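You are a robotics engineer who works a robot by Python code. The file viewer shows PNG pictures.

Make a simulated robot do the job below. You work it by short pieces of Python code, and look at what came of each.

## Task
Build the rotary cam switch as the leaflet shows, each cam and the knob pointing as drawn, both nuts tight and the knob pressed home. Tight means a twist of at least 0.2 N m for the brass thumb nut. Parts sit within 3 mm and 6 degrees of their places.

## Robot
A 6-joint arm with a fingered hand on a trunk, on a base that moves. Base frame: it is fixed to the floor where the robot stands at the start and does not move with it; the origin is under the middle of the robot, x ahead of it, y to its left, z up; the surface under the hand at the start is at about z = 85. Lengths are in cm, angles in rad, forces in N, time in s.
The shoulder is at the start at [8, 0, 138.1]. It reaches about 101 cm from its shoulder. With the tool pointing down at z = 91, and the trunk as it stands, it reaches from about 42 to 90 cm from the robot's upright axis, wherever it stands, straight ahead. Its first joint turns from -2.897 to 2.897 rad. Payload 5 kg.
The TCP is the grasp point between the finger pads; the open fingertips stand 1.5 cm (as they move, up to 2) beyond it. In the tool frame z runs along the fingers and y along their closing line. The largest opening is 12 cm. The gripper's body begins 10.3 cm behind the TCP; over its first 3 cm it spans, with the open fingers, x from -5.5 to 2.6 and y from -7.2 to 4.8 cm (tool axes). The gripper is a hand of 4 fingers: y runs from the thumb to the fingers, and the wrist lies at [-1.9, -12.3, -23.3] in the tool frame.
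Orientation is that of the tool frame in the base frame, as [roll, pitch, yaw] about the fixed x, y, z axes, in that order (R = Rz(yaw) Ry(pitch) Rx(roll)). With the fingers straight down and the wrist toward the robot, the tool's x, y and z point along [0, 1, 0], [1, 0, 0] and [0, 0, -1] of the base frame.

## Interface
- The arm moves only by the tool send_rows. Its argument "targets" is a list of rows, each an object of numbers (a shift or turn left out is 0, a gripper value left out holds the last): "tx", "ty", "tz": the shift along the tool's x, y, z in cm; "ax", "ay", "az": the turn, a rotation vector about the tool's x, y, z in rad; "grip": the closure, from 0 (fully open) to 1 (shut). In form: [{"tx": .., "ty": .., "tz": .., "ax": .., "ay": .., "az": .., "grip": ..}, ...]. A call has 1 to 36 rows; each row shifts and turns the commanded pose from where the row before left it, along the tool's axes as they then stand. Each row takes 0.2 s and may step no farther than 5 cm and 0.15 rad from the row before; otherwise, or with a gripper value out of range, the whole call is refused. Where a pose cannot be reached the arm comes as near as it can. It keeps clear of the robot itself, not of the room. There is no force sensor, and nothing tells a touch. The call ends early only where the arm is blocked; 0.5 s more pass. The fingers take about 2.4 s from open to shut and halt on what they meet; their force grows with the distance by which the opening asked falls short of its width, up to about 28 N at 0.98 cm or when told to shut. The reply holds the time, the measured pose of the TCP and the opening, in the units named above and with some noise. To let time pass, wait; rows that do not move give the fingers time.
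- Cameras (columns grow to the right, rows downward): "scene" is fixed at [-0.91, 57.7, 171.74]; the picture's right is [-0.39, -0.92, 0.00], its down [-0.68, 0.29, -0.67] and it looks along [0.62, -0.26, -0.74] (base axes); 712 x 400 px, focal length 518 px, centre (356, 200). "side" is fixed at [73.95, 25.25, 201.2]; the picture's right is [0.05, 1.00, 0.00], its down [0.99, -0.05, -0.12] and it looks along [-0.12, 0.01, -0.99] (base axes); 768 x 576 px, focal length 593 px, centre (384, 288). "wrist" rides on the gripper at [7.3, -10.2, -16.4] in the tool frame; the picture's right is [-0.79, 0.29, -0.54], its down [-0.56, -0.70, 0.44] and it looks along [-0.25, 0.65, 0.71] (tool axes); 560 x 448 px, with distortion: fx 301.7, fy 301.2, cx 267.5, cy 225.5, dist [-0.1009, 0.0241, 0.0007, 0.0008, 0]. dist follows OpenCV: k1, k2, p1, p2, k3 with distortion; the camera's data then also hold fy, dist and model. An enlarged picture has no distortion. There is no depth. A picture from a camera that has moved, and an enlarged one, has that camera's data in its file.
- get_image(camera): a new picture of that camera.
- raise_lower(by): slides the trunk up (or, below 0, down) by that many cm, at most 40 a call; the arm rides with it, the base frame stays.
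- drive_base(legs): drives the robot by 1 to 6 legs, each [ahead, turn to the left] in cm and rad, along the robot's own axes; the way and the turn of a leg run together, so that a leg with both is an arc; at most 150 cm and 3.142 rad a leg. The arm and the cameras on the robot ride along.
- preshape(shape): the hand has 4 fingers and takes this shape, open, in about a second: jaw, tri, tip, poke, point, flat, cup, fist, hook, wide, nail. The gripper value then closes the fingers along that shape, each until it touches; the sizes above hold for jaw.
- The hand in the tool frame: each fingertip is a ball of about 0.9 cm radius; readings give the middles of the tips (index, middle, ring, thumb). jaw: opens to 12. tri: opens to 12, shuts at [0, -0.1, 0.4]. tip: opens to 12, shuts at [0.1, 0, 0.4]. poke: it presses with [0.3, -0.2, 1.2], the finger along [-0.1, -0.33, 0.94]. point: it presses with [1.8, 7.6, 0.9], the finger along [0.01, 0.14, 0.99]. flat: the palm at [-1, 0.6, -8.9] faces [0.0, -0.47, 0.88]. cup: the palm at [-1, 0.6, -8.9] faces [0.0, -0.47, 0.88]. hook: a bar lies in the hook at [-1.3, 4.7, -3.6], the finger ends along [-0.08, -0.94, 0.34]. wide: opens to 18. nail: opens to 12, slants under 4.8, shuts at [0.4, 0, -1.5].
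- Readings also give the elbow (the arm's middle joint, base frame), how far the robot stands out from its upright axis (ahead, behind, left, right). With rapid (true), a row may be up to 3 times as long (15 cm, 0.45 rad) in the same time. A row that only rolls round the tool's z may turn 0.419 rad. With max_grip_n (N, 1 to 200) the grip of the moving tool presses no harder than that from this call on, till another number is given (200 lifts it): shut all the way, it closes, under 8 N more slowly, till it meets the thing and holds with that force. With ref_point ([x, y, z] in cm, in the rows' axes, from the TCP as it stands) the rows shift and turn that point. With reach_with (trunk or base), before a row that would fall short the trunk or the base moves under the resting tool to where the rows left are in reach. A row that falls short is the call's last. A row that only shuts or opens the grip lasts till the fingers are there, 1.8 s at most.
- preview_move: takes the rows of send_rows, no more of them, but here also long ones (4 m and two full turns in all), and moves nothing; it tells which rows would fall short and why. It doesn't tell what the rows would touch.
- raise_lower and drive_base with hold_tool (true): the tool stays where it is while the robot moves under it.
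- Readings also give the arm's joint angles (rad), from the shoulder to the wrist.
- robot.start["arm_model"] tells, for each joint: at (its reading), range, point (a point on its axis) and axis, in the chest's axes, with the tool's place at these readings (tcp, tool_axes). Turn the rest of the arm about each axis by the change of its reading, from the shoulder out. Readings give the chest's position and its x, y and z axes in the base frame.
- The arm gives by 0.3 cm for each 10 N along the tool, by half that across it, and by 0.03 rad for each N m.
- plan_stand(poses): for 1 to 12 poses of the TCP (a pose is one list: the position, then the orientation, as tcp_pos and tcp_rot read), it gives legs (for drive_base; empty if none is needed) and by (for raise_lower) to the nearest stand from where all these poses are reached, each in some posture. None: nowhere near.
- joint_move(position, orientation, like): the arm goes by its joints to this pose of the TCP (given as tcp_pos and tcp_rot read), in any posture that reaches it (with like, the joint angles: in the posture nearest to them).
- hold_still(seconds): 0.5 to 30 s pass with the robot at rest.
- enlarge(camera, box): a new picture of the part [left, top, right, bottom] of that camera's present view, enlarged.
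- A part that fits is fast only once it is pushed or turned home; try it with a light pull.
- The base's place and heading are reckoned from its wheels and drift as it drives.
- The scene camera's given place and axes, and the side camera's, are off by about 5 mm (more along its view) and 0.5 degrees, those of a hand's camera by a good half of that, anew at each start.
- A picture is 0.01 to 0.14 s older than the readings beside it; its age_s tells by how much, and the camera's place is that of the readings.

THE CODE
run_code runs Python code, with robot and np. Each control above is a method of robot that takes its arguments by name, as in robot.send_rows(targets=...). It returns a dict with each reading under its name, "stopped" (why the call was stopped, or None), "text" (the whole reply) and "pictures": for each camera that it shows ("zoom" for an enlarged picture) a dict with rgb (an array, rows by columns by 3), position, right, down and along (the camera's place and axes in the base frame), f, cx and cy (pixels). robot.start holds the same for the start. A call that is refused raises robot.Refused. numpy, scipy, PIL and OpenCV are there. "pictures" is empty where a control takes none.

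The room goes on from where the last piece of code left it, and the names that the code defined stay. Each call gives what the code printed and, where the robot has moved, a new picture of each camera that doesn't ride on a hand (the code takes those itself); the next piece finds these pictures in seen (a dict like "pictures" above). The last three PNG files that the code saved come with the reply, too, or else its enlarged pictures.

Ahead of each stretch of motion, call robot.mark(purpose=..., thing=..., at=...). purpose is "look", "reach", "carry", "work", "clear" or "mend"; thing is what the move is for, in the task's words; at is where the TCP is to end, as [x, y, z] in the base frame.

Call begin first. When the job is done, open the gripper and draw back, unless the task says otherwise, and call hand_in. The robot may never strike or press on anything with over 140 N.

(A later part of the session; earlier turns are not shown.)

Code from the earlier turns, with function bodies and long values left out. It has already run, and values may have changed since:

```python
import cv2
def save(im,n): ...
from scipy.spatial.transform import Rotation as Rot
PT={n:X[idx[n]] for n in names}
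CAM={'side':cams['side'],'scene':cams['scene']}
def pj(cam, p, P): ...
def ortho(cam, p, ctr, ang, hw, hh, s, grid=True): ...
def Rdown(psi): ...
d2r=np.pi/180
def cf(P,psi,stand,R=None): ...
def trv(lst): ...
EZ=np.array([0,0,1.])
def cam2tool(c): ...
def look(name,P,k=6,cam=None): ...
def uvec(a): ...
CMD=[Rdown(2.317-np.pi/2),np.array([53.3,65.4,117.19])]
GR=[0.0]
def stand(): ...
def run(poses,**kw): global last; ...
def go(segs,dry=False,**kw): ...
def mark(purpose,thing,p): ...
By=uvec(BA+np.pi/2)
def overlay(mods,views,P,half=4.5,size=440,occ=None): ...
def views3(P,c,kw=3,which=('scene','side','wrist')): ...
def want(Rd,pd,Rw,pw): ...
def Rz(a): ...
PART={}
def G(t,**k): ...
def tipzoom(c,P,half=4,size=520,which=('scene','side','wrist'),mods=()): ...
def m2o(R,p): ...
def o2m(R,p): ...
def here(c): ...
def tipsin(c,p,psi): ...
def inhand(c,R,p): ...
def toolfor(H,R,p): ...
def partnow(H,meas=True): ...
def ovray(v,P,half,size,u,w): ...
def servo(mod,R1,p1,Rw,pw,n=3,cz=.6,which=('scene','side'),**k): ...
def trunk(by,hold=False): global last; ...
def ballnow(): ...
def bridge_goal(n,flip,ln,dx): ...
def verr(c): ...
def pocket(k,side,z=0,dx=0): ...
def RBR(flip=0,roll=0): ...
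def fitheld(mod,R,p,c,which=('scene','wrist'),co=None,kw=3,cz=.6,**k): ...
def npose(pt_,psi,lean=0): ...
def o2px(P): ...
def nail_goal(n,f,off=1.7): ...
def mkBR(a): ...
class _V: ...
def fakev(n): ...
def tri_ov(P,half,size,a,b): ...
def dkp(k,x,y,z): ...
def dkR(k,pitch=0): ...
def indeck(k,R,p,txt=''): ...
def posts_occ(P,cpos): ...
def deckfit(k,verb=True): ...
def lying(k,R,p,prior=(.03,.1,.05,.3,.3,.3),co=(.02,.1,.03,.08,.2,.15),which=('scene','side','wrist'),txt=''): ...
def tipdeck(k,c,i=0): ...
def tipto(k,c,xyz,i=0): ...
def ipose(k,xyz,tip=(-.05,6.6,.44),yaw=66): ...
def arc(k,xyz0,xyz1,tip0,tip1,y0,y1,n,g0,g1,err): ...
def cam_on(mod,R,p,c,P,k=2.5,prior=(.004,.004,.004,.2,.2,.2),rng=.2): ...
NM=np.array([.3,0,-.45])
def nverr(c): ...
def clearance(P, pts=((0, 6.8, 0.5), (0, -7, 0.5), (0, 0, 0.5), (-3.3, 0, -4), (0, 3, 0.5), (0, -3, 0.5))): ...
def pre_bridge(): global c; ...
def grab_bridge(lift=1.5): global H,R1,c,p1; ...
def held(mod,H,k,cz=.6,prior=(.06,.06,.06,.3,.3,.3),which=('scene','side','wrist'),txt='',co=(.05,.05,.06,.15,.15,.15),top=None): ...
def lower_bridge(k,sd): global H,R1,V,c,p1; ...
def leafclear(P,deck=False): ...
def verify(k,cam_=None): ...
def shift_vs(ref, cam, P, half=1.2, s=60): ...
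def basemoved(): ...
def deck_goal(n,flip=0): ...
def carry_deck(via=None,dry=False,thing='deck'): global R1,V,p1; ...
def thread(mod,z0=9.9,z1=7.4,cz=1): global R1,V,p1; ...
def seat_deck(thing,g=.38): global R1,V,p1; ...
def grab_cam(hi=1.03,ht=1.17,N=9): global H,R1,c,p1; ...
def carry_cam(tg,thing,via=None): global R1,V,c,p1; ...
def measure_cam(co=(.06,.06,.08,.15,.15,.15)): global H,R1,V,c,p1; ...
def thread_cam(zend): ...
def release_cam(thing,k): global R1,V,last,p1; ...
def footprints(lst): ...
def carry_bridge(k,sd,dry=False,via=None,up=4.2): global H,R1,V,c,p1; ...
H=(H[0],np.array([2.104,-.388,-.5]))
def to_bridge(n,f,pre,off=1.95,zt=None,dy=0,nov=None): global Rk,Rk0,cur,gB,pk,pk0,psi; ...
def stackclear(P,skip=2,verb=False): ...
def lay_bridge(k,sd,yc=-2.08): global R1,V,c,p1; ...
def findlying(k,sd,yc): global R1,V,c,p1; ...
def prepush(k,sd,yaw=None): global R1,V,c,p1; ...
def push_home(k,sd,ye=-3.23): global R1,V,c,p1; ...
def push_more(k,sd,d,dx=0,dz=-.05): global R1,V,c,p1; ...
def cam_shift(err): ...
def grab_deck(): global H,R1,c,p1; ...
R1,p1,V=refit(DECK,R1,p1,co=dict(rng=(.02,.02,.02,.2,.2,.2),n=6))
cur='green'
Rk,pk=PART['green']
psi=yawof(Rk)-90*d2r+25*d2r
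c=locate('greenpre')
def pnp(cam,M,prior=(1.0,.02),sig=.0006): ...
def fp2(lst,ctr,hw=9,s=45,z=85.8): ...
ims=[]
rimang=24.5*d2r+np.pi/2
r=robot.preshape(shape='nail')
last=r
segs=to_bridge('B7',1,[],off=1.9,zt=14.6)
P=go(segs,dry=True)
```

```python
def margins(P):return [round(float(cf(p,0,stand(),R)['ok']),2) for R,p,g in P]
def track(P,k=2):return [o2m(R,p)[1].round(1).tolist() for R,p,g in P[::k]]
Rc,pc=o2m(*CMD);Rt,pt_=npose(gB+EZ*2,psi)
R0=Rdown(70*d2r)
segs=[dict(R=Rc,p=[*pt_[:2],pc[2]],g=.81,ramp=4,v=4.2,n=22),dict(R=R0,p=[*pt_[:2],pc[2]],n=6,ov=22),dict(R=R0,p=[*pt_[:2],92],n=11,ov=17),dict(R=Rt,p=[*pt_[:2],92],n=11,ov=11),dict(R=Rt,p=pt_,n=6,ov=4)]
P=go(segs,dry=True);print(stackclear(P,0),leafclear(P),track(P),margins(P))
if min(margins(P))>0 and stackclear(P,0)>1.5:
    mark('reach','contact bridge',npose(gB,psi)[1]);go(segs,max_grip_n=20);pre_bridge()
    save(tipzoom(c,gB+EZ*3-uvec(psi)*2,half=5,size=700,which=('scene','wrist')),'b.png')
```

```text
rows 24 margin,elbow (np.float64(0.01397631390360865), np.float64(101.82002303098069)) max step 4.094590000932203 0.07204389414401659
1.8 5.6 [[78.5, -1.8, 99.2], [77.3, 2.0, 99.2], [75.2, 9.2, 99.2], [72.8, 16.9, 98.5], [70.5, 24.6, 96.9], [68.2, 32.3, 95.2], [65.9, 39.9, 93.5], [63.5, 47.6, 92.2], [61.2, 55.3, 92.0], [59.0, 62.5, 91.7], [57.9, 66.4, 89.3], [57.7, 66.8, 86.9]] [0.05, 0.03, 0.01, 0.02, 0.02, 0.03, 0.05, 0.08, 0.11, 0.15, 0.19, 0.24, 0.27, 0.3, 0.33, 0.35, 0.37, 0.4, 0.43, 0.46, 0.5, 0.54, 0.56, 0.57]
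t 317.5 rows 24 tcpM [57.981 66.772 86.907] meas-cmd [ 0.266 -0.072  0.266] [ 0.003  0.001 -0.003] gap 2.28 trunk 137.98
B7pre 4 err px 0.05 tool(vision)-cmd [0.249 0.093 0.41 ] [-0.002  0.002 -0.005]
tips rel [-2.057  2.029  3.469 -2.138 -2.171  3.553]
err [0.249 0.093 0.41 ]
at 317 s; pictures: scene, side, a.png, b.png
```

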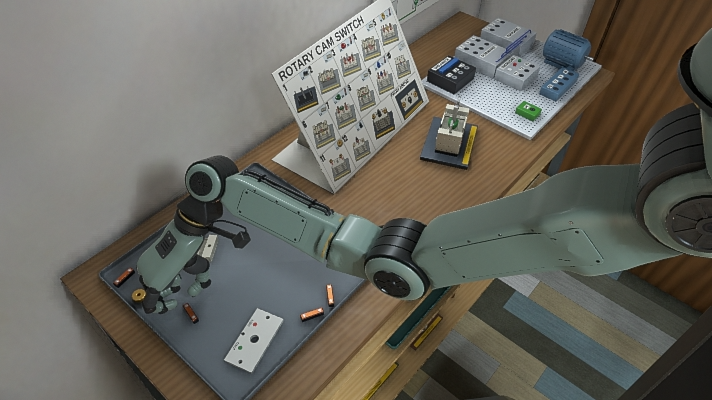

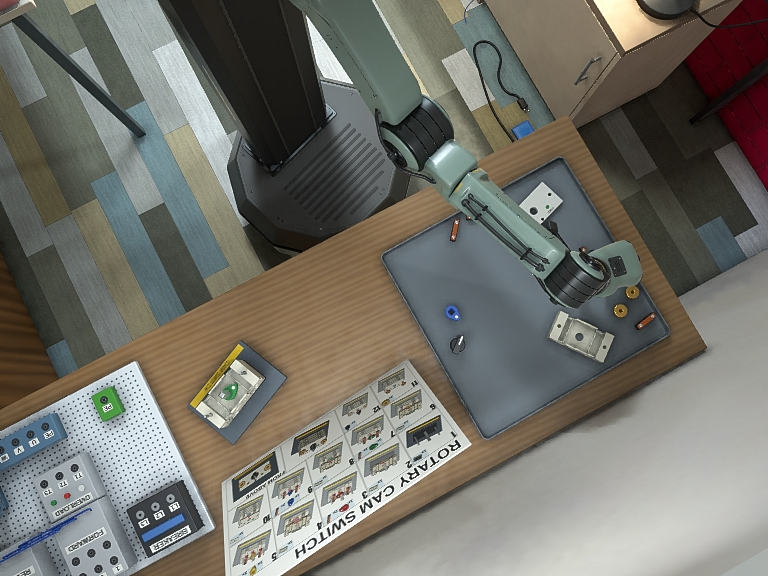

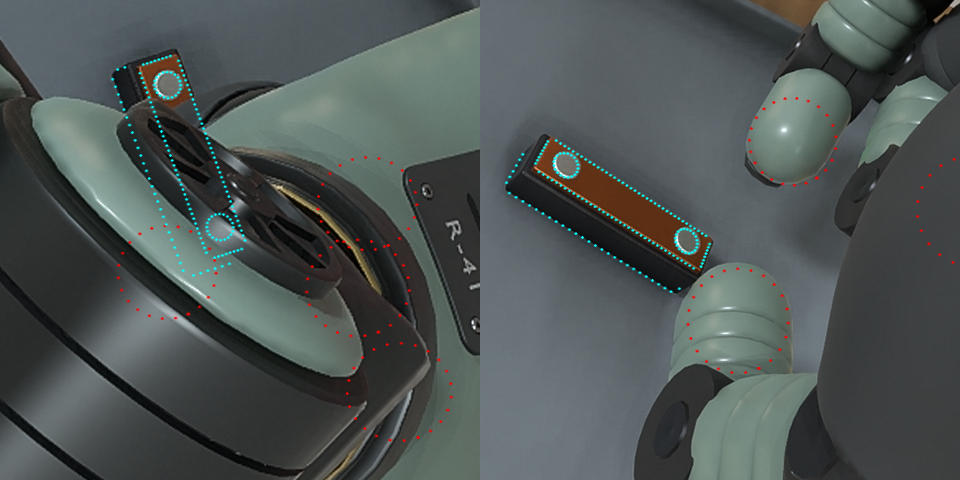

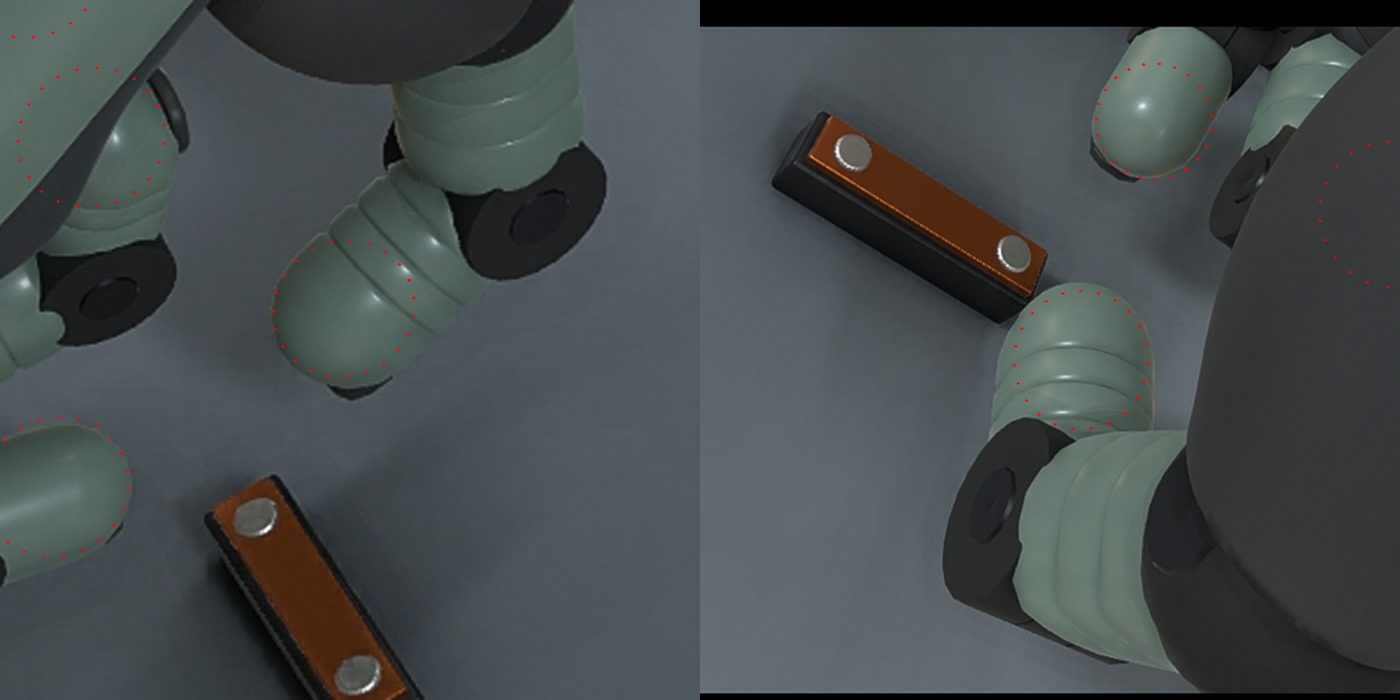

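```python
def ovq(v,P,half,size):
    s=v.p['f']/np.linalg.norm(P-v.cam[1]);k=size/(2*half*s);uc=pj(v.cam,v.p,P)[0]
    return dict(f=v.p['f']*k,cx=(v.p['cx']-uc[0]-.5)*k+size/2,cy=(v.p['cy']-uc[1]-.5)*k+size/2)
Pq=gB+EZ*3-uvec(psi)*2;Vq=views3(Pq,c,3,('scene','wrist'));Q=[ovq(v,Pq,5,700) for v in Vq];Rt,pt=cam2tool(c)
X,e=trv([(Vq[0].cam,Q[0],540,217),(Vq[1].cam,Q[1],292,505)]);print('hub face',Rt.T@(X-pt),e,last['fingertips'])
grab_bridge()
```

```text
hub face [ 1.182 -4.832 -2.39 ] [1.421 1.648] [[0.42, 2.0, -1.51], [-1.22, -0.4, -5.58], [-3.31, -0.79, -6.69], [0.32, -2.2, -1.59]]
t 319.0 rows 5 tcpM [57.75  66.844 84.522] meas-cmd [0.287 0.093 0.322] [ 0.003  0.001 -0.003] gap 2.29 trunk 137.98
t 320.3 rows 1 tcpM [57.701 66.813 84.522] meas-cmd [0.237 0.063 0.322] [ 0.003  0.001 -0.003] gap 0.74 trunk 137.98
[[0.56, 1.09, -1.55], [-1.18, -0.38, -5.79], [-3.29, -0.84, -6.84], [0.32, -1.53, -1.66]]
t 321.4 rows 3 tcpM [57.731 66.73  85.885] meas-cmd [ 0.266 -0.02   0.185] [ 0.003  0.001 -0.003] gap 0.56 trunk 137.98
[[0.49, 1.07, -1.45], [-1.08, -0.34, -6.68], [-3.23, -0.77, -7.65], [0.32, -1.53, -1.66]]
B7lift 2 err px 0.0 tool(vision)-cmd [0.205 0.042 0.321] [ 0.001 -0.    -0.006]
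fit n [121] med 0.27 sd [0.007 0.008 0.006 0.012 0.029 0.037]
[ 0.108 -0.393  1.462] [5.131 3.085 1.083] H [ 2.14  -0.383 -0.533] [ 5.149 -3.069 -1.44 ]
at 321 s; pictures: scene, side, a.png
```

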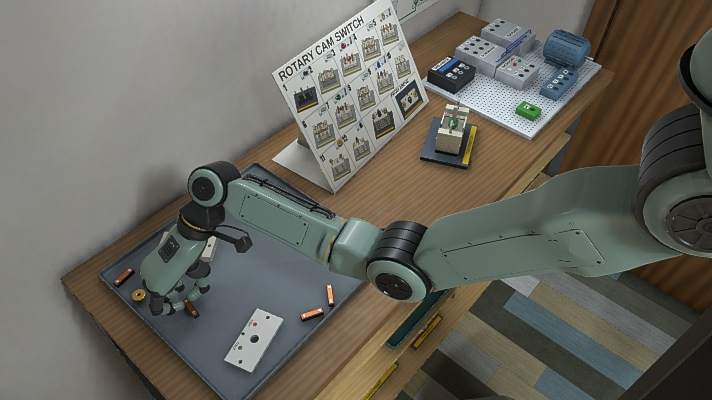

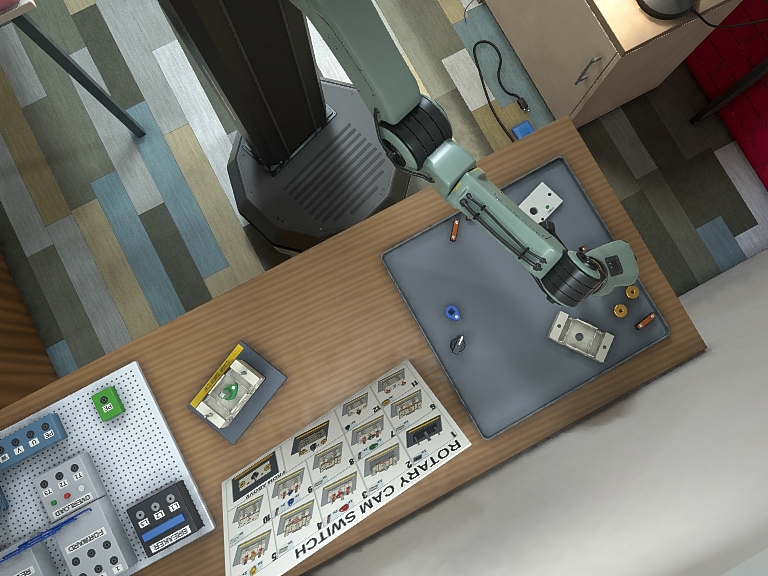

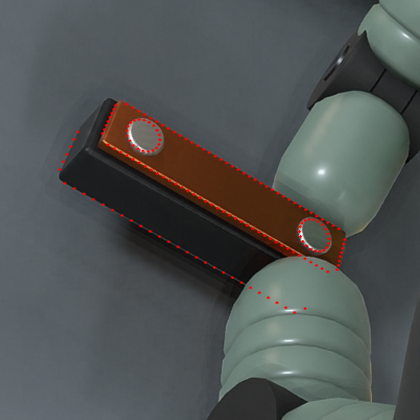

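```python
H=(Rot.from_rotvec([-2.5*d2r,0,0]).as_matrix()@H[0],np.array([H[1][0],H[1][1]+.05,-.42]))
print(Rot.from_matrix(H[0]@np.diag([1,-1,-1])).as_rotvec()/d2r)
P=carry_bridge(2,1,True);print(track(P),margins(P))
if leafclear(P)>2 and min(margins(P))>0:carry_bridge(2,1)
else:save(np.zeros((8,8,3),'u1'),'a.png')
```

```text
[ 2.65  -3.099 -1.372]
rows 31 margin,elbow (np.float64(0.31328266176846387), np.float64(99.62817612502116)) max step 3.7559420025671875 0.12234298998722097
posts -0.4 leaf 6.8 [[-19.9, 11.0, 10.8], [-13.4, 7.3, 11.0], [-6.8, 3.5, 11.0], [-0.5, -0.2, 11.0], [2.8, -2.2, 10.7], [3.3, -2.4, 8.5], [3.3, -2.4, 6.3]]
[[57.5, 66.7, 86.0], [57.6, 66.3, 88.5], [58.6, 62.7, 90.0], [60.4, 56.0, 91.0], [62.4, 48.9, 92.3], [64.3, 41.7, 93.5], [66.3, 34.5, 94.8], [68.2, 27.4, 96.0], [70.2, 20.2, 97.3], [72.1, 13.1, 97.8], [74.1, 5.9, 97.8], [76.1, -1.2, 97.8], [77.5, -6.6, 97.8], [78.0, -8.4, 96.7], [78.0, -8.4, 94.0], [78.0, -8.4, 92.9]] [0.58, 0.55, 0.52, 0.49, 0.47, 0.45, 0.43, 0.41, 0.4, 0.38, 0.37, 0.36, 0.35, 0.34, 0.33, 0.32, 0.31, 0.32, 0.33, 0.34, 0.36, 0.37, 0.39, 0.41, 0.42, 0.43, 0.45, 0.49, 0.52, 0.54, 0.54]
rows 31 margin,elbow (np.float64(0.31328266176846387), np.float64(99.62817612502116)) max step 3.7559420025671875 0.12234298998722097
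posts -0.4 leaf 6.8 [[-19.9, 11.0, 10.8], [-13.4, 7.3, 11.0], [-6.8, 3.5, 11.0], [-0.5, -0.2, 11.0], [2.8, -2.2, 10.7], [3.3, -2.4, 8.5], [3.3, -2.4, 6.3]]
t 328.1 rows 31 tcpM [77.961 -8.517 92.903] meas-cmd [-0.056 -0.109  0.039] [-0.001  0.005 -0.001] gap 0.69 trunk 137.98
[[0.54, 1.08, -1.42], [-1.08, -0.34, -6.68], [-3.32, -0.59, -7.64], [0.32, -1.53, -1.66]]
 in deck: pos [ 3.275 -2.654  2.764] roll,pitch,yaw [0.9 6.6 0.1]
  verr [-0.126 -0.237  0.204] slip [-0.01   0.008 -0.127] [ 0.401 -0.93   0.238]
at 328 s; pictures: scene, side, a.png
```

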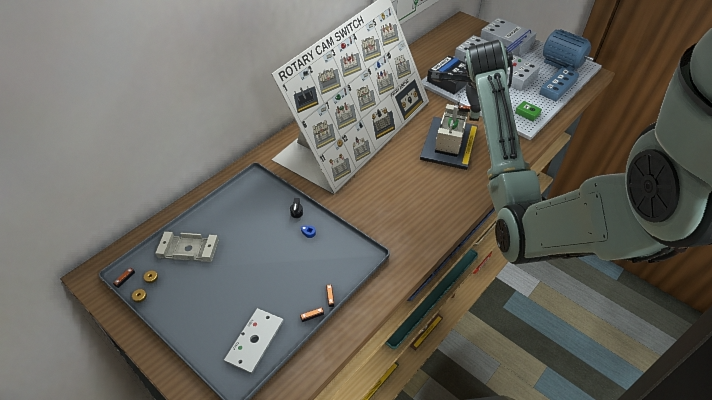

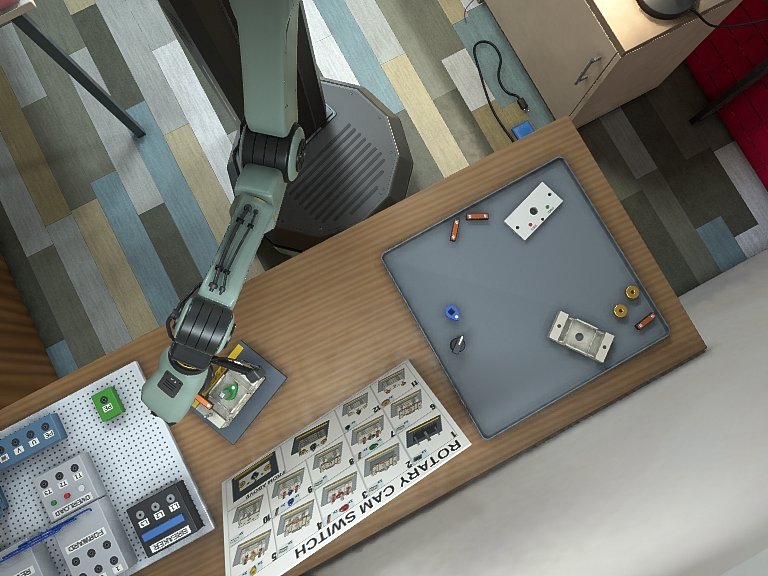

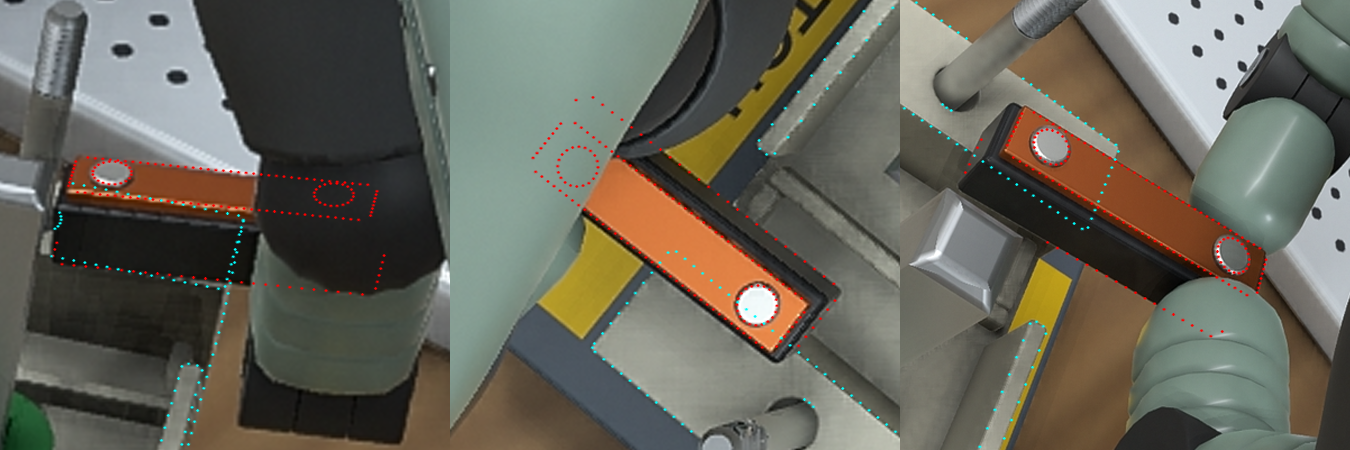

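```python
lower_bridge(2,1);q,a=indeck(2,R1,p1)
if abs(q[0]-3.27)<.11 and abs(q[2]-1.17)<.15 and abs(a[2])<2.5 and abs(a[0])<4:lay_bridge(2,1,-2.13)
```

```text
t 329.4 rows 5 tcpM [78.127 -8.171 91.321] meas-cmd [-0.15  -0.058  0.017] [ 0.002  0.004 -0.003] gap 0.69 trunk 137.98
 in deck: pos [ 3.158 -2.21   1.143] roll,pitch,yaw [-0.1  7.3 -0.1]
  verr [-0.201 -0.118  0.195] slip [0.004 0.015 0.015] [-0.172 -0.14  -0.038]
 in deck: pos [ 3.158 -2.21   1.143] roll,pitch,yaw [-0.1  7.3 -0.1]
at 329 s; pictures: scene, side, a.png
```

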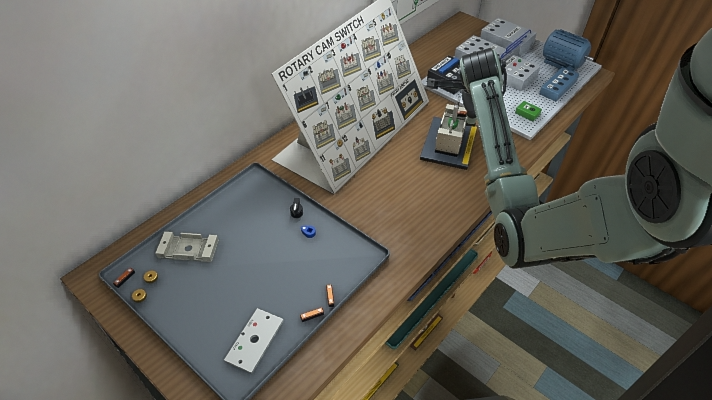

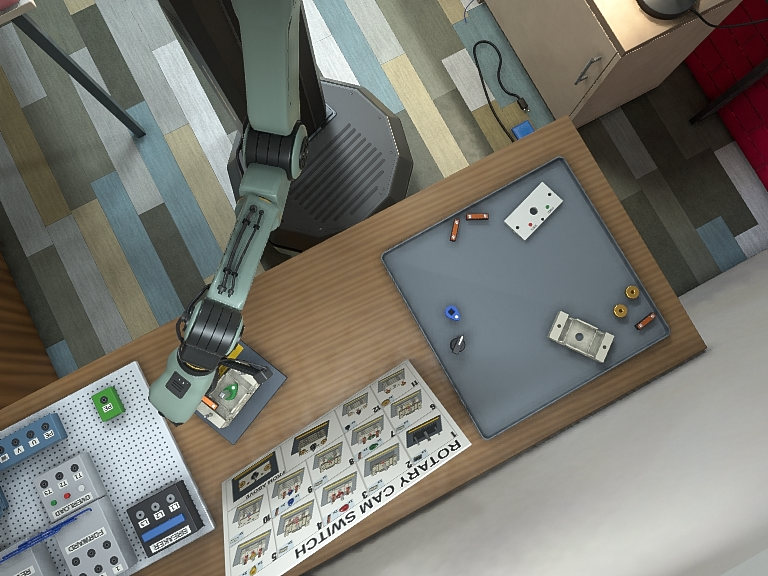

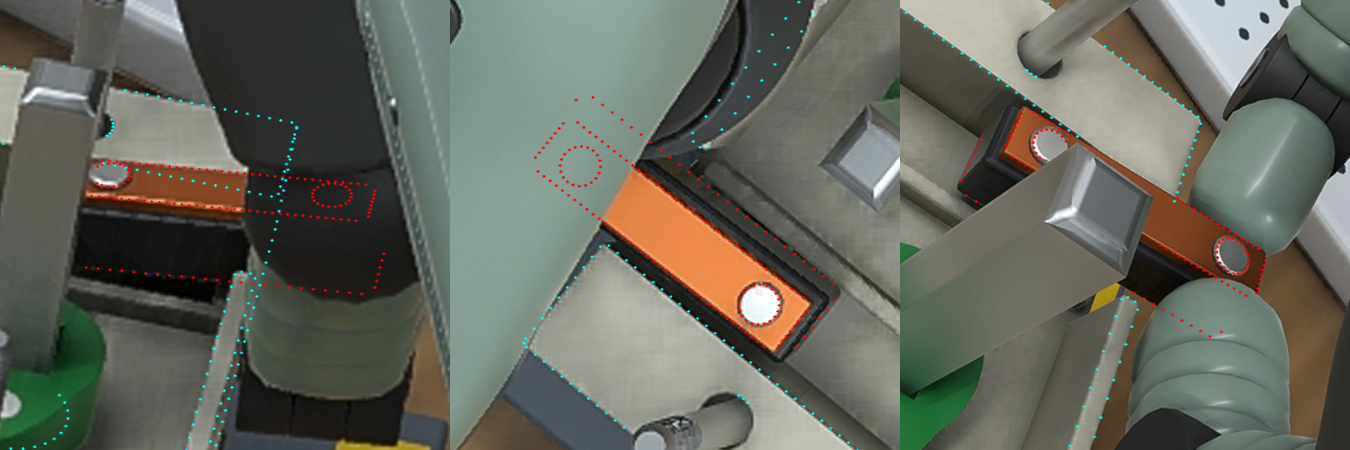

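```python
def lay_bridge(k,sd,yc=-2.08):
    global R1,p1,V,c
    deckfit(k);q,a=indeck(k,R1,p1);segs=[]
    if abs(q[0]-sd*3.275)>.06:segs=[dict(**want(R1,p1,dkR(k,7),dkp(k,sd*3.275,q[1],q[2]-.03)),n=1)]
    go(segs+[dict(**want(R1,p1,dkR(k,7),dkp(k,sd*3.275,yc,.79)),n=2)])
    mark('clear','contact bridge',o2m(*CMD)[1]-By*2)
    run([(CMD[0],CMD[1],.82)],max_grip_n=20)
    deckfit(k);findlying(k,sd,yc)
lay_bridge(2,1,-2.15)
```

```text
deck in base frame: pos [ 0.028 -0.066  3.603] rpy deg [-0.13 -0.08  0.02]
 in deck: pos [ 3.157 -2.197  1.142] roll,pitch,yaw [-0.1  7.3  0. ]
t 330.3 rows 3 tcpM [78.289 -8.278 90.88 ] meas-cmd [-0.11  -0.127 -0.06 ] [ 0.005  0.004 -0.   ] gap 0.69 trunk 137.98
t 331.8 rows 1 tcpM [78.289 -8.268 90.87 ] meas-cmd [-0.11  -0.117 -0.07 ] [ 0.005  0.004 -0.   ] gap 2.26 trunk 137.98
deck in base frame: pos [ 0.03  -0.046  3.603] rpy deg [ 0.01 -0.07  0.23]
scan y -2.15
 in deck: pos [ 3.365 -2.198  0.805] roll,pitch,yaw [-1.3 11.3 -0.6]
at 332 s; pictures: scene, side, a.png
```

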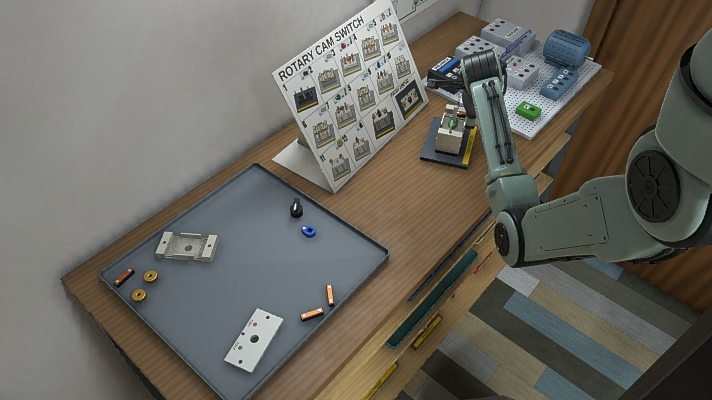

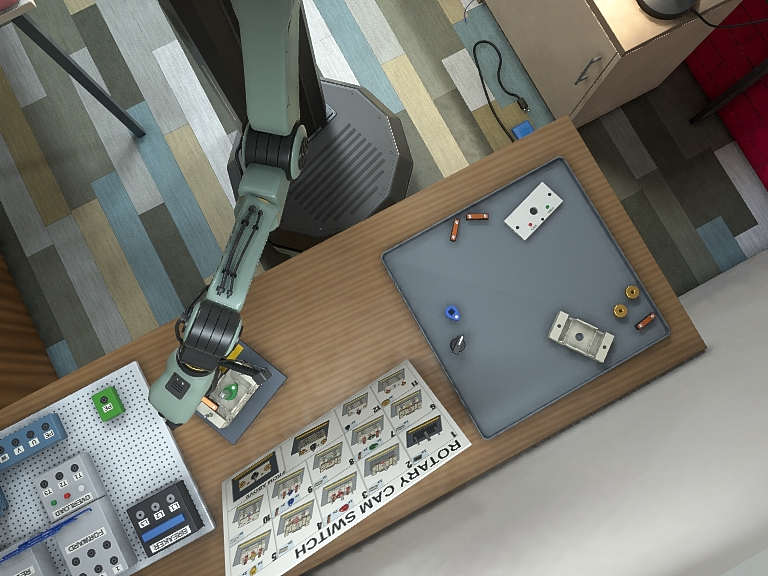

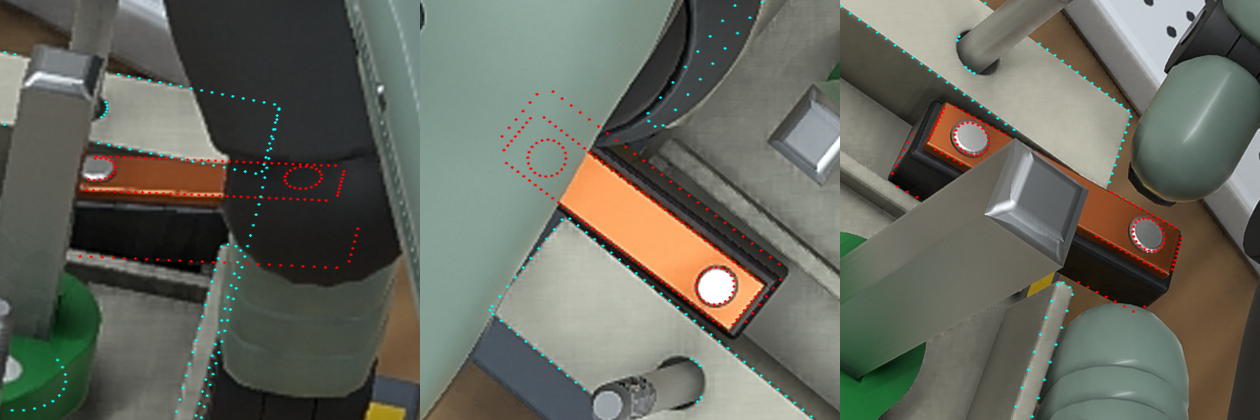

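```python
prepush(2,1);q,a=indeck(2,R1,p1);tq=tipdeck(2,c)
if abs(q[0]-3.27)<.15 and -2.4<q[1]<-.3 and abs(a[2])<2.5 and tq[1]<-5.4:push_home(2,1,-3.23)
```

```text
[-4.8, -6.0, -6.8, -7.5, -7.9, -8.1, -8.3, -8.5, -8.8, -9.0, -9.3, -9.6, -9.8, -9.9]
[-4.8, -6.0, -6.8, -7.5, -7.7, -7.6, -7.3, -6.9, -6.4, -5.9, -5.5, -5.5, -5.6, -5.6]
t 335.0 rows 14 tcpM [ 70.936 -11.925  92.692] meas-cmd [ 0.026 -0.14   0.049] [ 0.    -0.003 -0.003] gap 11.04 trunk 137.98
[[-0.01, 6.51, 0.36], [-1.13, -0.49, -5.58], [-3.34, -0.78, -6.6], [0.04, -6.55, 0.3]]
 in deck: pos [ 3.365 -2.141  0.777] roll,pitch,yaw [-0.9  9.6  0.2]
[ 3.012 -6.047  1.792] [-0.105 -0.166  0.176]
 in deck: pos [ 3.365 -2.141  0.777] roll,pitch,yaw [-0.9  9.6  0.2]
t 343.7 rows 7 tcpM [72.659 -9.765 92.457] meas-cmd [-0.067 -0.133  0.006] [ 0.002 -0.001 -0.005] gap 10.88 trunk 137.98
deck in base frame: pos [0.008 0.077 3.603] rpy deg [-0.   -0.04  0.08]
 in deck: pos [3.324 0.056 0.407] roll,pitch,yaw [-1.1  0.1 -0.7]
[ 3.048 -3.153  1.655] [-0.12  -0.13   0.209] [-0.01, 6.7, 0.32]
at 349 s; pictures: scene, side, a.png
```

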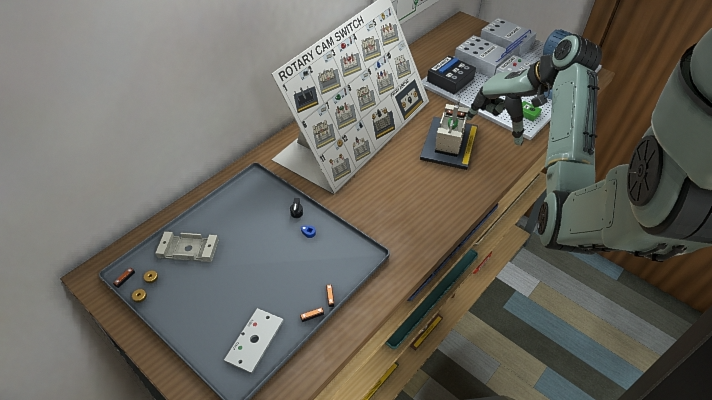

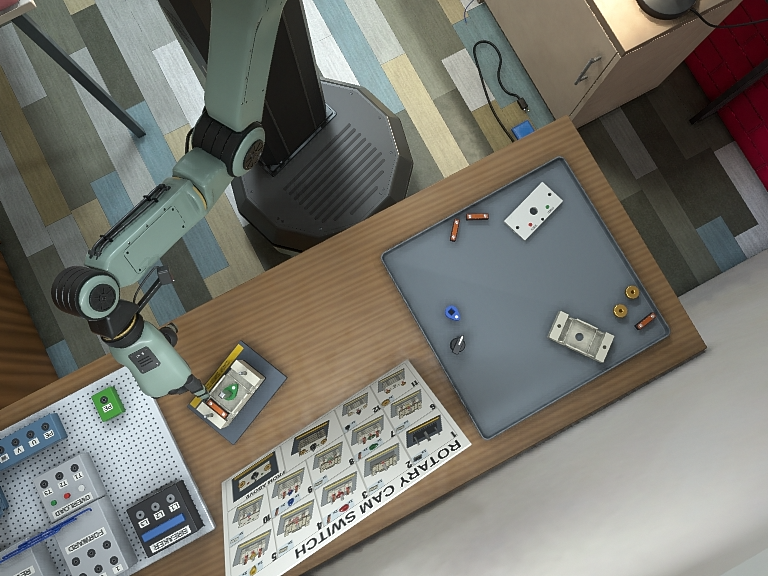

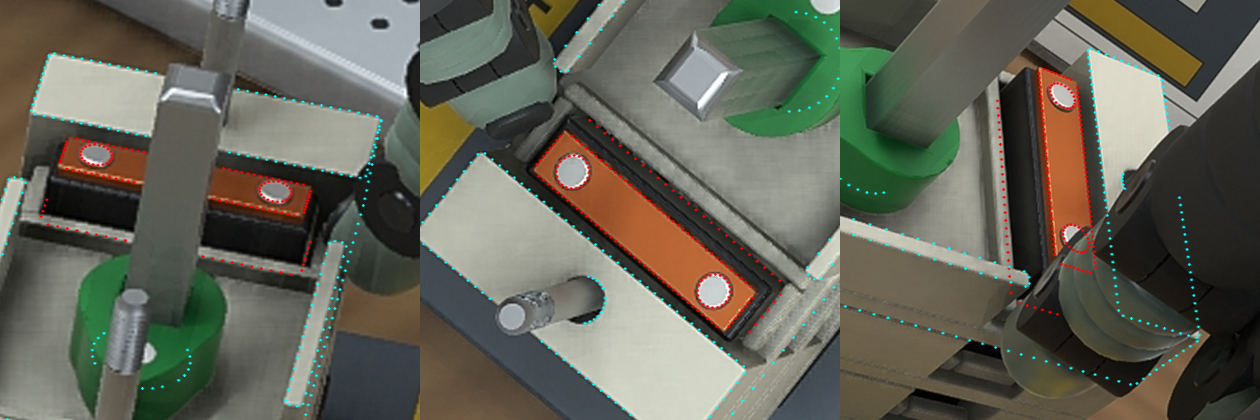

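```python
rn=uvec(26.3*d2r);r0=np.array([44.6,43,0])+rn*.15
prof_=np.array([(-.2,1.15),(0,1.22),(.2,1.15),(.25,.9),(.3,.6),(.45,.3),(.7,.08),(.9,0)])
def handpts(g_half=2.15):
    S=[]
    for a in np.linspace(0,2*np.pi,36,endpoint=False):
        for x in(-1.05,0,1.2):S.append((x,-4.83+(2.15-g_half)+1.05*np.cos(a),1.94+1.05*np.sin(a),0))
    for t in np.linspace(0,1,6):S.append((.32-.25*t,-g_half-2.5*t,1.15+.75*t,1.0))
    S.append((.42,g_half-.1,1.05,.9));S.append((.3,g_half+1.7,2.6,1.1))
    return np.array(S)
def rimclear(g,ps,r0=r0,rn=rn):
    S=handpts();Q=g[:2]+np.outer(S[:,0]-NM[0],uvec(ps+np.pi/2)[:2])+np.outer(S[:,1],uvec(ps)[:2]);d=(Q-r0[:2])@rn[:2]
    return (np.sqrt((d[:,None]-prof_[:,0])**2+(S[:,2:3]-prof_[:,1])**2).min(1)-S[:,3]).min(),d.min()
print(NM)
for dy in(0,3,5,8,10):
    g,ps,R,p=nail_goal('B2',1,1.9);print(dy,rimclear(g,ps+dy*d2r))
g,ps,R,p=nail_goal('B1',1,1.9);print(rimclear(g,ps))
R,p=PART['B2'];print([(p+R@np.array([a,b,0])-r0)@rn for a in(-2.2,2.2) for b in(-.55,.55)])
save(np.zeros((8,8,3),'u1'),'a.png')
```

```text
[ 0.3   0.   -0.45]
0 (np.float64(0.04218445536374783), np.float64(-0.4048402793257794))
3 (np.float64(0.05667332289446436), np.float64(-0.19932885973834383))
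5 (np.float64(0.03553386220703929), np.float64(-0.055638200179724755))
8 (np.float64(0.15583768585986382), np.float64(0.16948474323179355))
10 (np.float64(0.27890901287742986), np.float64(0.3256913507698516))
(np.float64(0.28013697161794626), np.float64(0.019443776041590696))
[np.float64(0.7308202880765681), np.float64(1.459777012146963), np.float64(4.025961182017357), np.float64(4.754917906087752)]
at 349 s; pictures: a.png
```

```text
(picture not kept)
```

```python
def reach_from_push(Rt,pt_,g,zc=99.3,zl=91.5,nd=9,od=None,rot=None,back=3.5):
    Rc,pc=o2m(*CMD);p1_=pc-By*(back+1)+EZ*(zc-pc[2]);nr=int(max(4,np.ceil((zc-pc[2])/1.7+2)))
    w=Rot.from_matrix(Rt@Rc.T).as_rotvec();n=int(np.ceil(max(np.linalg.norm((pt_-p1_)[:2])/4.1,np.linalg.norm(w)/.125)+4))
    od=od or n-7
    return [dict(R=Rc,p=pc-By*back,n=4,ramp=1.5),dict(R=Rc,p=p1_,n=nr,ov=2,ramp=2,g=max(g-.2,0)),dict(R=Rt,p=[*pt_[:2],zc],n=n,ov=4,ramp=4,g=g),dict(R=Rt,p=[*pt_[:2],zl],n=min(nd,od),ov=od),dict(R=Rt,p=pt_,n=int(np.ceil((zl-pt_[2])/1.6+2.5)),ov=3)]
def set_bridge(n,f,off=1.9,dy=0,sh=0):
    global gB,psi,Rk,pk,cur
    gB,psi,Rk,pk=nail_goal(n,f,off);cur=n;psi+=dy*d2r;gB=gB+uvec(psi)*sh
set_bridge('B2',1,1.9,7,.15);print(rimclear(gB,psi))
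segs=reach_from_push(*npose(gB+EZ*2,psi),.84,zl=90.5)
P=go(segs,dry=True);print(stackclear(P,verb=True),leafclear(P),track(P,1),margins(P))
if min(margins(P))>0 and stackclear(P)>1.5:
    mark('reach','contact bridge',npose(gB,psi)[1]);go(segs,max_grip_n=20);pre_bridge()
    save(tipzoom(c,gB+EZ*2-uvec(psi)*2,half=5,size=600,which=('scene','wrist')),'b.png')
else:save(np.zeros((8,8,3),'u1'),'a.png')
```

```text
(np.float64(0.1643383996546228), np.float64(0.17816773607564543))
rows 25 margin,elbow (np.float64(-0.033181796687766774), np.float64(97.50192241829892)) max step 4.263695858335168 0.0705072299963515
[np.float64(2.0), np.float64(2.9), np.float64(3.5), np.float64(5.7), np.float64(6.6), np.float64(6.9), np.float64(5.9), np.float64(5.9), np.float64(8.1), np.float64(11.3), np.float64(13.5), np.float64(16.2), np.float64(19.4), np.float64(22.8), np.float64(26.1), np.float64(29.8), np.float64(33.3), np.float64(36.3), np.float64(38.5), np.float64(39.8), np.float64(40.2), np.float64(40.2), np.float64(40.2)]
2.0 14.8 [[72.4, -10.0, 92.5], [71.6, -11.0, 92.5], [70.7, -12.0, 92.8], [70.3, -12.4, 93.8], [70.2, -12.6, 95.2], [69.9, -12.2, 96.6], [69.2, -11.0, 97.9], [68.3, -8.7, 99.0], [67.1, -5.4, 99.3], [65.8, -1.6, 99.3], [64.4, 2.3, 99.3], [63.1, 6.1, 99.3], [61.7, 9.9, 99.0], [60.4, 13.7, 98.2], [59.1, 17.6, 96.9], [57.7, 21.4, 95.6], [56.4, 25.2, 94.2], [55.0, 29.0, 92.9], [53.7, 32.9, 91.6], [52.5, 36.2, 90.8], [51.7, 38.6, 90.2], [51.2, 40.0, 89.3], [51.0, 40.5, 87.9], [51.0, 40.5, 86.9], [51.0, 40.5, 86.6]] [0.35, 0.33, 0.31, 0.29, 0.26, 0.22, 0.17, 0.12, 0.07, 0.04, 0.0, -0.02, -0.03, -0.03, -0.0, 0.03, 0.07, 0.12, 0.16, 0.2, 0.22, 0.25, 0.29, 0.32, 0.32]
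at 349 s; pictures: a.png
```

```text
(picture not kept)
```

```python
segs=reach_from_push(*npose(gB+EZ*2,psi),.84,zc=95.5,zl=90.5)
P=go(segs,dry=True);print(stackclear(P,verb=True),leafclear(P),track(P,1),margins(P))
if min(margins(P))>0 and stackclear(P)>1.5:
    mark('reach','contact bridge',npose(gB,psi)[1]);go(segs,max_grip_n=20);pre_bridge()
    save(tipzoom(c,gB+EZ*2-uvec(psi)*2,half=5,size=600,which=('scene','wrist')),'b.png')
else:save(np.zeros((8,8,3),'u1'),'a.png')
```

```text
rows 22 margin,elbow (np.float64(0.04954609064722515), np.float64(97.50192241829892)) max step 4.116151857895627 0.0705072299963515
[np.float64(2.0), np.float64(3.5), np.float64(4.3), np.float64(3.5), np.float64(4.0), np.float64(7.1), np.float64(9.3), np.float64(12.0), np.float64(15.3), np.float64(18.8), np.float64(22.2), np.float64(25.8), np.float64(29.6), np.float64(33.3), np.float64(36.3), np.float64(38.5), np.float64(39.8), np.float64(40.2), np.float64(40.2), np.float64(40.2)]
2.0 14.8 [[72.4, -10.0, 92.5], [71.6, -11.0, 92.5], [70.5, -11.5, 92.8], [69.4, -10.7, 94.0], [68.3, -8.6, 95.1], [67.1, -5.4, 95.5], [65.8, -1.6, 95.5], [64.4, 2.3, 95.5], [63.1, 6.1, 95.5], [61.7, 9.9, 95.3], [60.4, 13.7, 94.9], [59.1, 17.6, 94.2], [57.7, 21.4, 93.4], [56.4, 25.2, 92.6], [55.0, 29.0, 91.8], [53.7, 32.9, 91.1], [52.5, 36.2, 90.7], [51.7, 38.6, 90.2], [51.2, 40.0, 89.3], [51.0, 40.5, 87.9], [51.0, 40.5, 86.9], [51.0, 40.5, 86.6]] [0.35, 0.33, 0.3, 0.25, 0.2, 0.15, 0.11, 0.09, 0.06, 0.05, 0.05, 0.06, 0.09, 0.11, 0.14, 0.18, 0.2, 0.22, 0.25, 0.29, 0.32, 0.32]
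t 354.9 rows 22 tcpM [51.104 40.5   86.807] meas-cmd [ 0.087 -0.008  0.166] [ 0.     0.004 -0.001] gap 2.06 trunk 137.98
B2pre 8 err px 0.15 tool(vision)-cmd [0.164 0.087 0.175] [-0.003  0.007 -0.003]
tips rel [-1.901  1.936  3.249 -2.089 -1.964  3.345]
err [0.164 0.087 0.175]
at 355 s; pictures: scene, side, a.png, b.png
```

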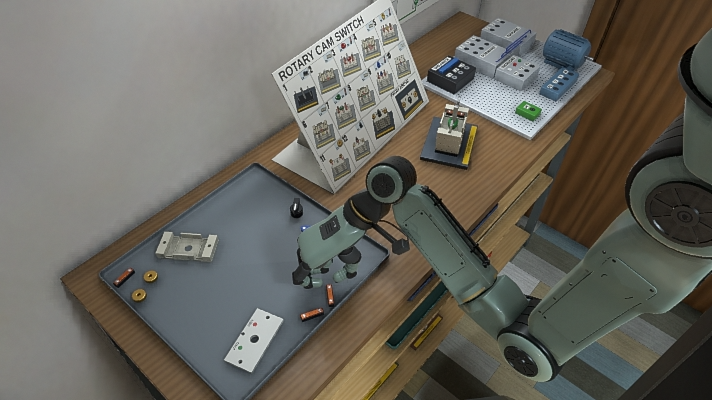

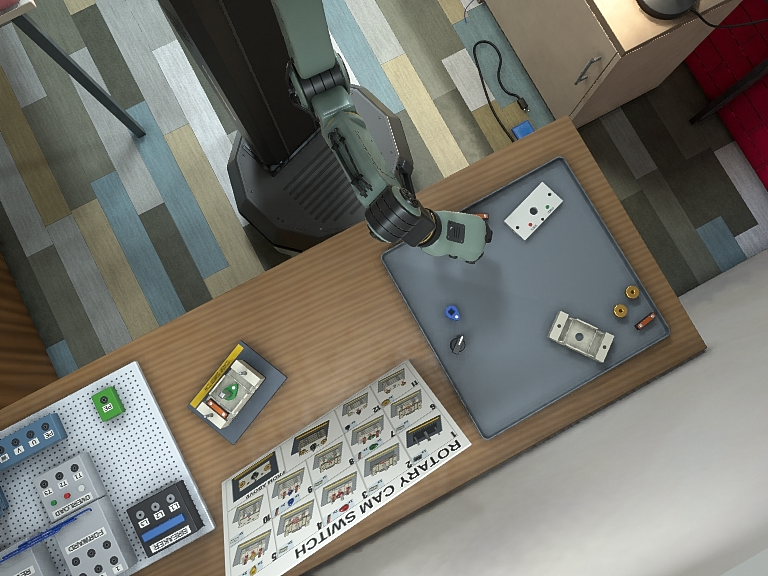

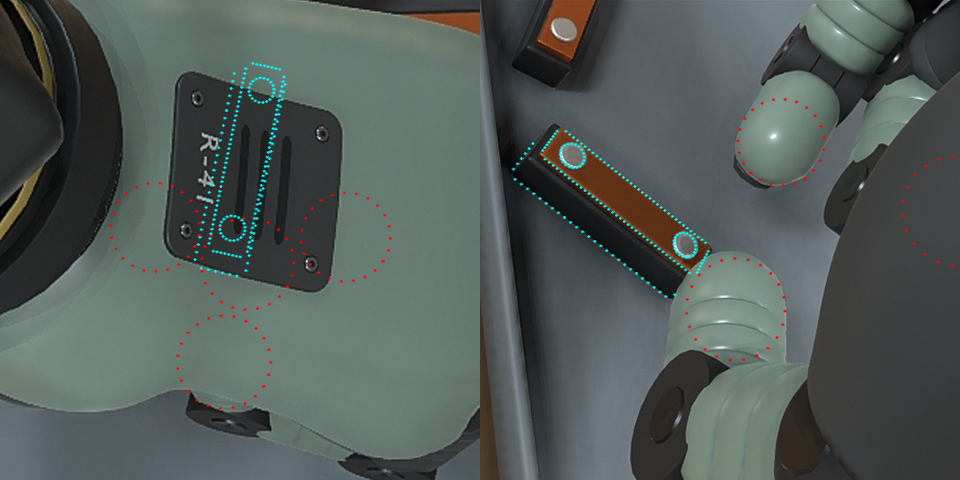

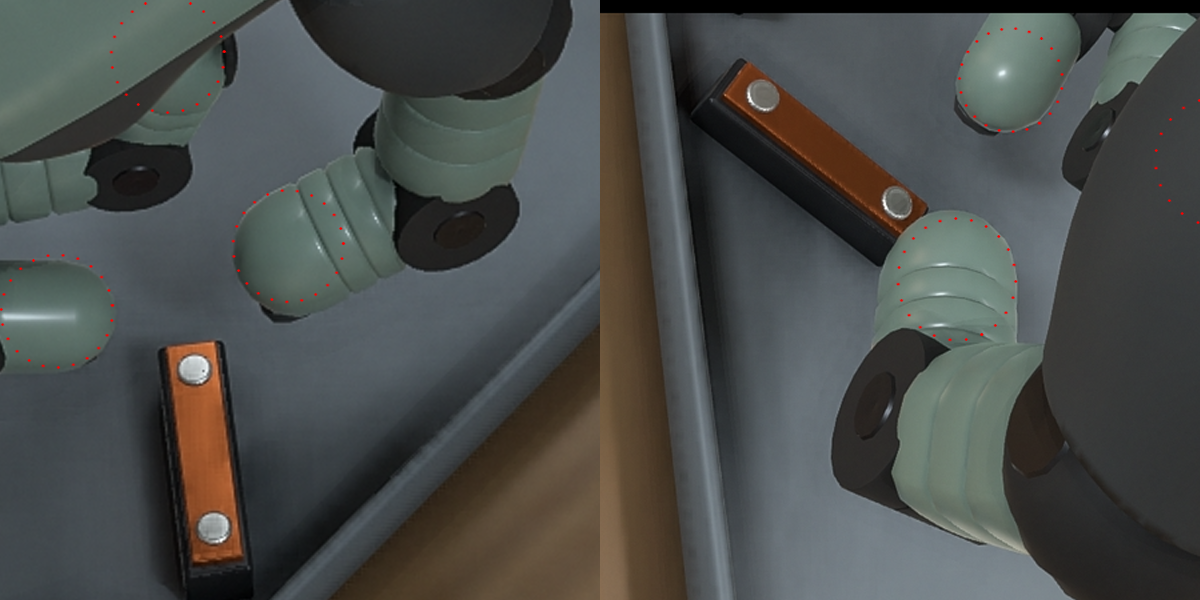

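```python
D=Rz(4*d2r);pk=gB+D@(pk-gB);Rk=D@Rk
grab_bridge()
```

```text
t 356.2 rows 5 tcpM [51.136 40.435 84.632] meas-cmd [0.283 0.012 0.196] [ 0.     0.004 -0.001] gap 2.06 trunk 137.98
t 357.7 rows 1 tcpM [51.136 40.445 84.642] meas-cmd [0.283 0.022 0.206] [ 0.     0.004 -0.001] gap 0.73 trunk 137.98
[[0.6, 1.16, -1.48], [-1.19, -0.41, -6.39], [-3.3, -0.81, -7.31], [0.35, -1.45, -1.69]]
t 358.7 rows 3 tcpM [51.016 40.43  85.945] meas-cmd [0.162 0.008 0.009] [ 0.     0.004 -0.001] gap 0.59 trunk 137.98
[[0.5, 1.08, -1.53], [-1.24, -0.31, -6.73], [-3.32, -0.68, -7.44], [0.33, -1.39, -1.75]]
B2lift 6 err px 0.1 tool(vision)-cmd [0.156 0.038 0.176] [-0.002  0.005 -0.004]
fit n [135] med 0.17 sd [0.006 0.007 0.005 0.016 0.021 0.036]
[-0.073 -0.227  1.389] [-0.688  2.691  2.549] H [ 2.226 -0.245 -0.355] [-0.806 -2.998  0.23 ]
at 359 s; pictures: scene, side, a.png
```

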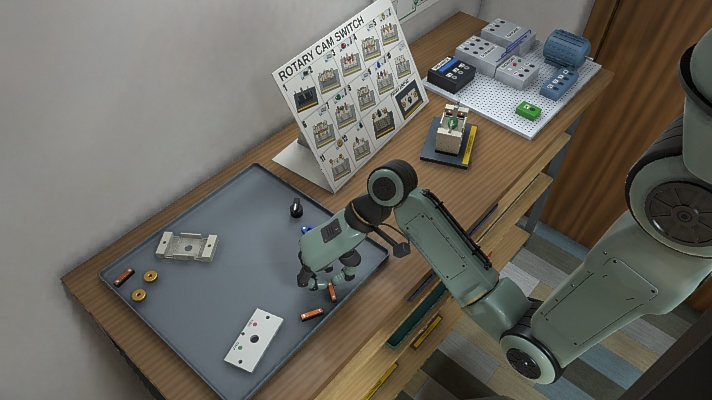

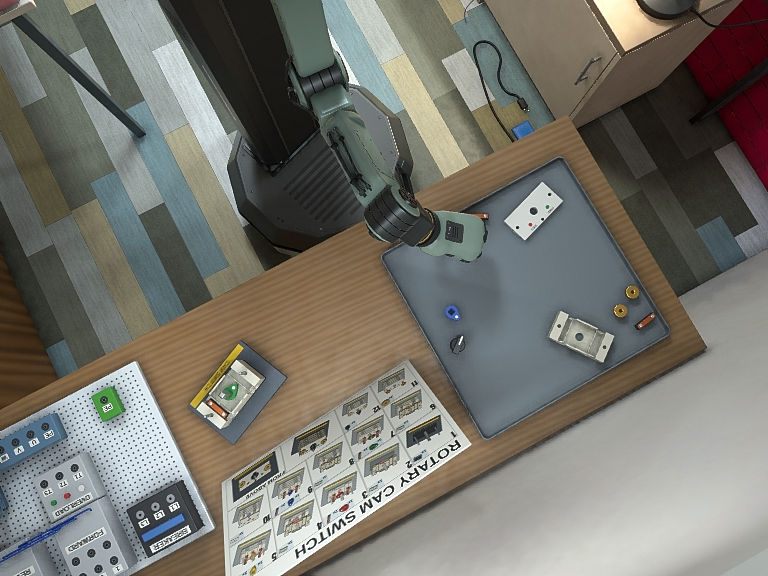

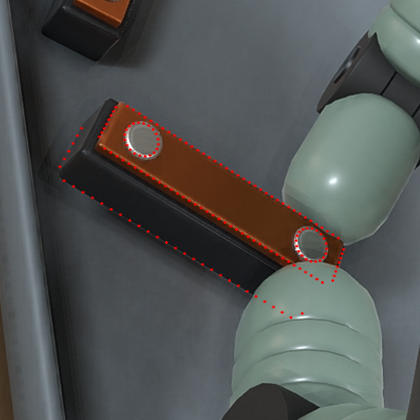

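```python
P=carry_bridge(2,-1,True);print(track(P),margins(P))
if leafclear(P)>2 and min(margins(P))>0:carry_bridge(2,-1)
else:save(np.zeros((8,8,3),'u1'),'a.png')
```

```text
rows 28 margin,elbow (np.float64(0.1980912507420598), np.float64(97.45676463613583)) max step 2.876388643173012 0.1188362408284016
posts 1.71 leaf 14.7 [[-22.6, 4.2, 10.8], [-17.2, 2.4, 10.9], [-11.6, 0.6, 10.9], [-6.3, -1.2, 10.9], [-3.5, -2.2, 10.6], [-3.2, -2.3, 8.5], [-3.2, -2.3, 6.3]]
[[50.9, 40.4, 86.3], [51.0, 40.1, 88.7], [52.2, 37.6, 90.3], [54.6, 33.0, 91.5], [57.1, 28.0, 93.1], [59.5, 23.1, 94.8], [62.0, 18.1, 96.4], [64.5, 13.2, 97.6], [67.0, 8.2, 97.8], [69.4, 3.3, 97.8], [71.8, -1.3, 97.8], [73.0, -3.8, 97.5], [73.2, -4.1, 95.3], [73.2, -4.1, 93.2]] [0.33, 0.3, 0.27, 0.25, 0.25, 0.25, 0.25, 0.24, 0.24, 0.23, 0.22, 0.22, 0.21, 0.2, 0.2, 0.21, 0.22, 0.24, 0.25, 0.26, 0.27, 0.28, 0.29, 0.31, 0.34, 0.37, 0.39, 0.4]
rows 28 margin,elbow (np.float64(0.1980912507420598), np.float64(97.45676463613583)) max step 2.876388643173012 0.1188362408284016
posts 1.71 leaf 14.7 [[-22.6, 4.2, 10.8], [-17.2, 2.4, 10.9], [-11.6, 0.6, 10.9], [-6.3, -1.2, 10.9], [-3.5, -2.2, 10.6], [-3.2, -2.3, 8.5], [-3.2, -2.3, 6.3]]
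t 364.6 rows 28 tcpM [73.229 -4.126 92.89 ] meas-cmd [ 0.067 -0.003 -0.03 ] [-0.     0.003  0.002] gap 0.59 trunk 137.98
[[0.5, 1.08, -1.53], [-1.24, -0.31, -6.73], [-3.39, -0.54, -7.62], [0.37, -1.5, -1.56]]
 in deck: pos [-3.01  -2.547  2.524] roll,pitch,yaw [-0.9  6.7 -1.8]
  verr [-0.079 -0.153  0.27 ] slip [0.028 0.149 0.177] [-0.839 -0.662 -1.816]
at 365 s; pictures: scene, side, a.png
```

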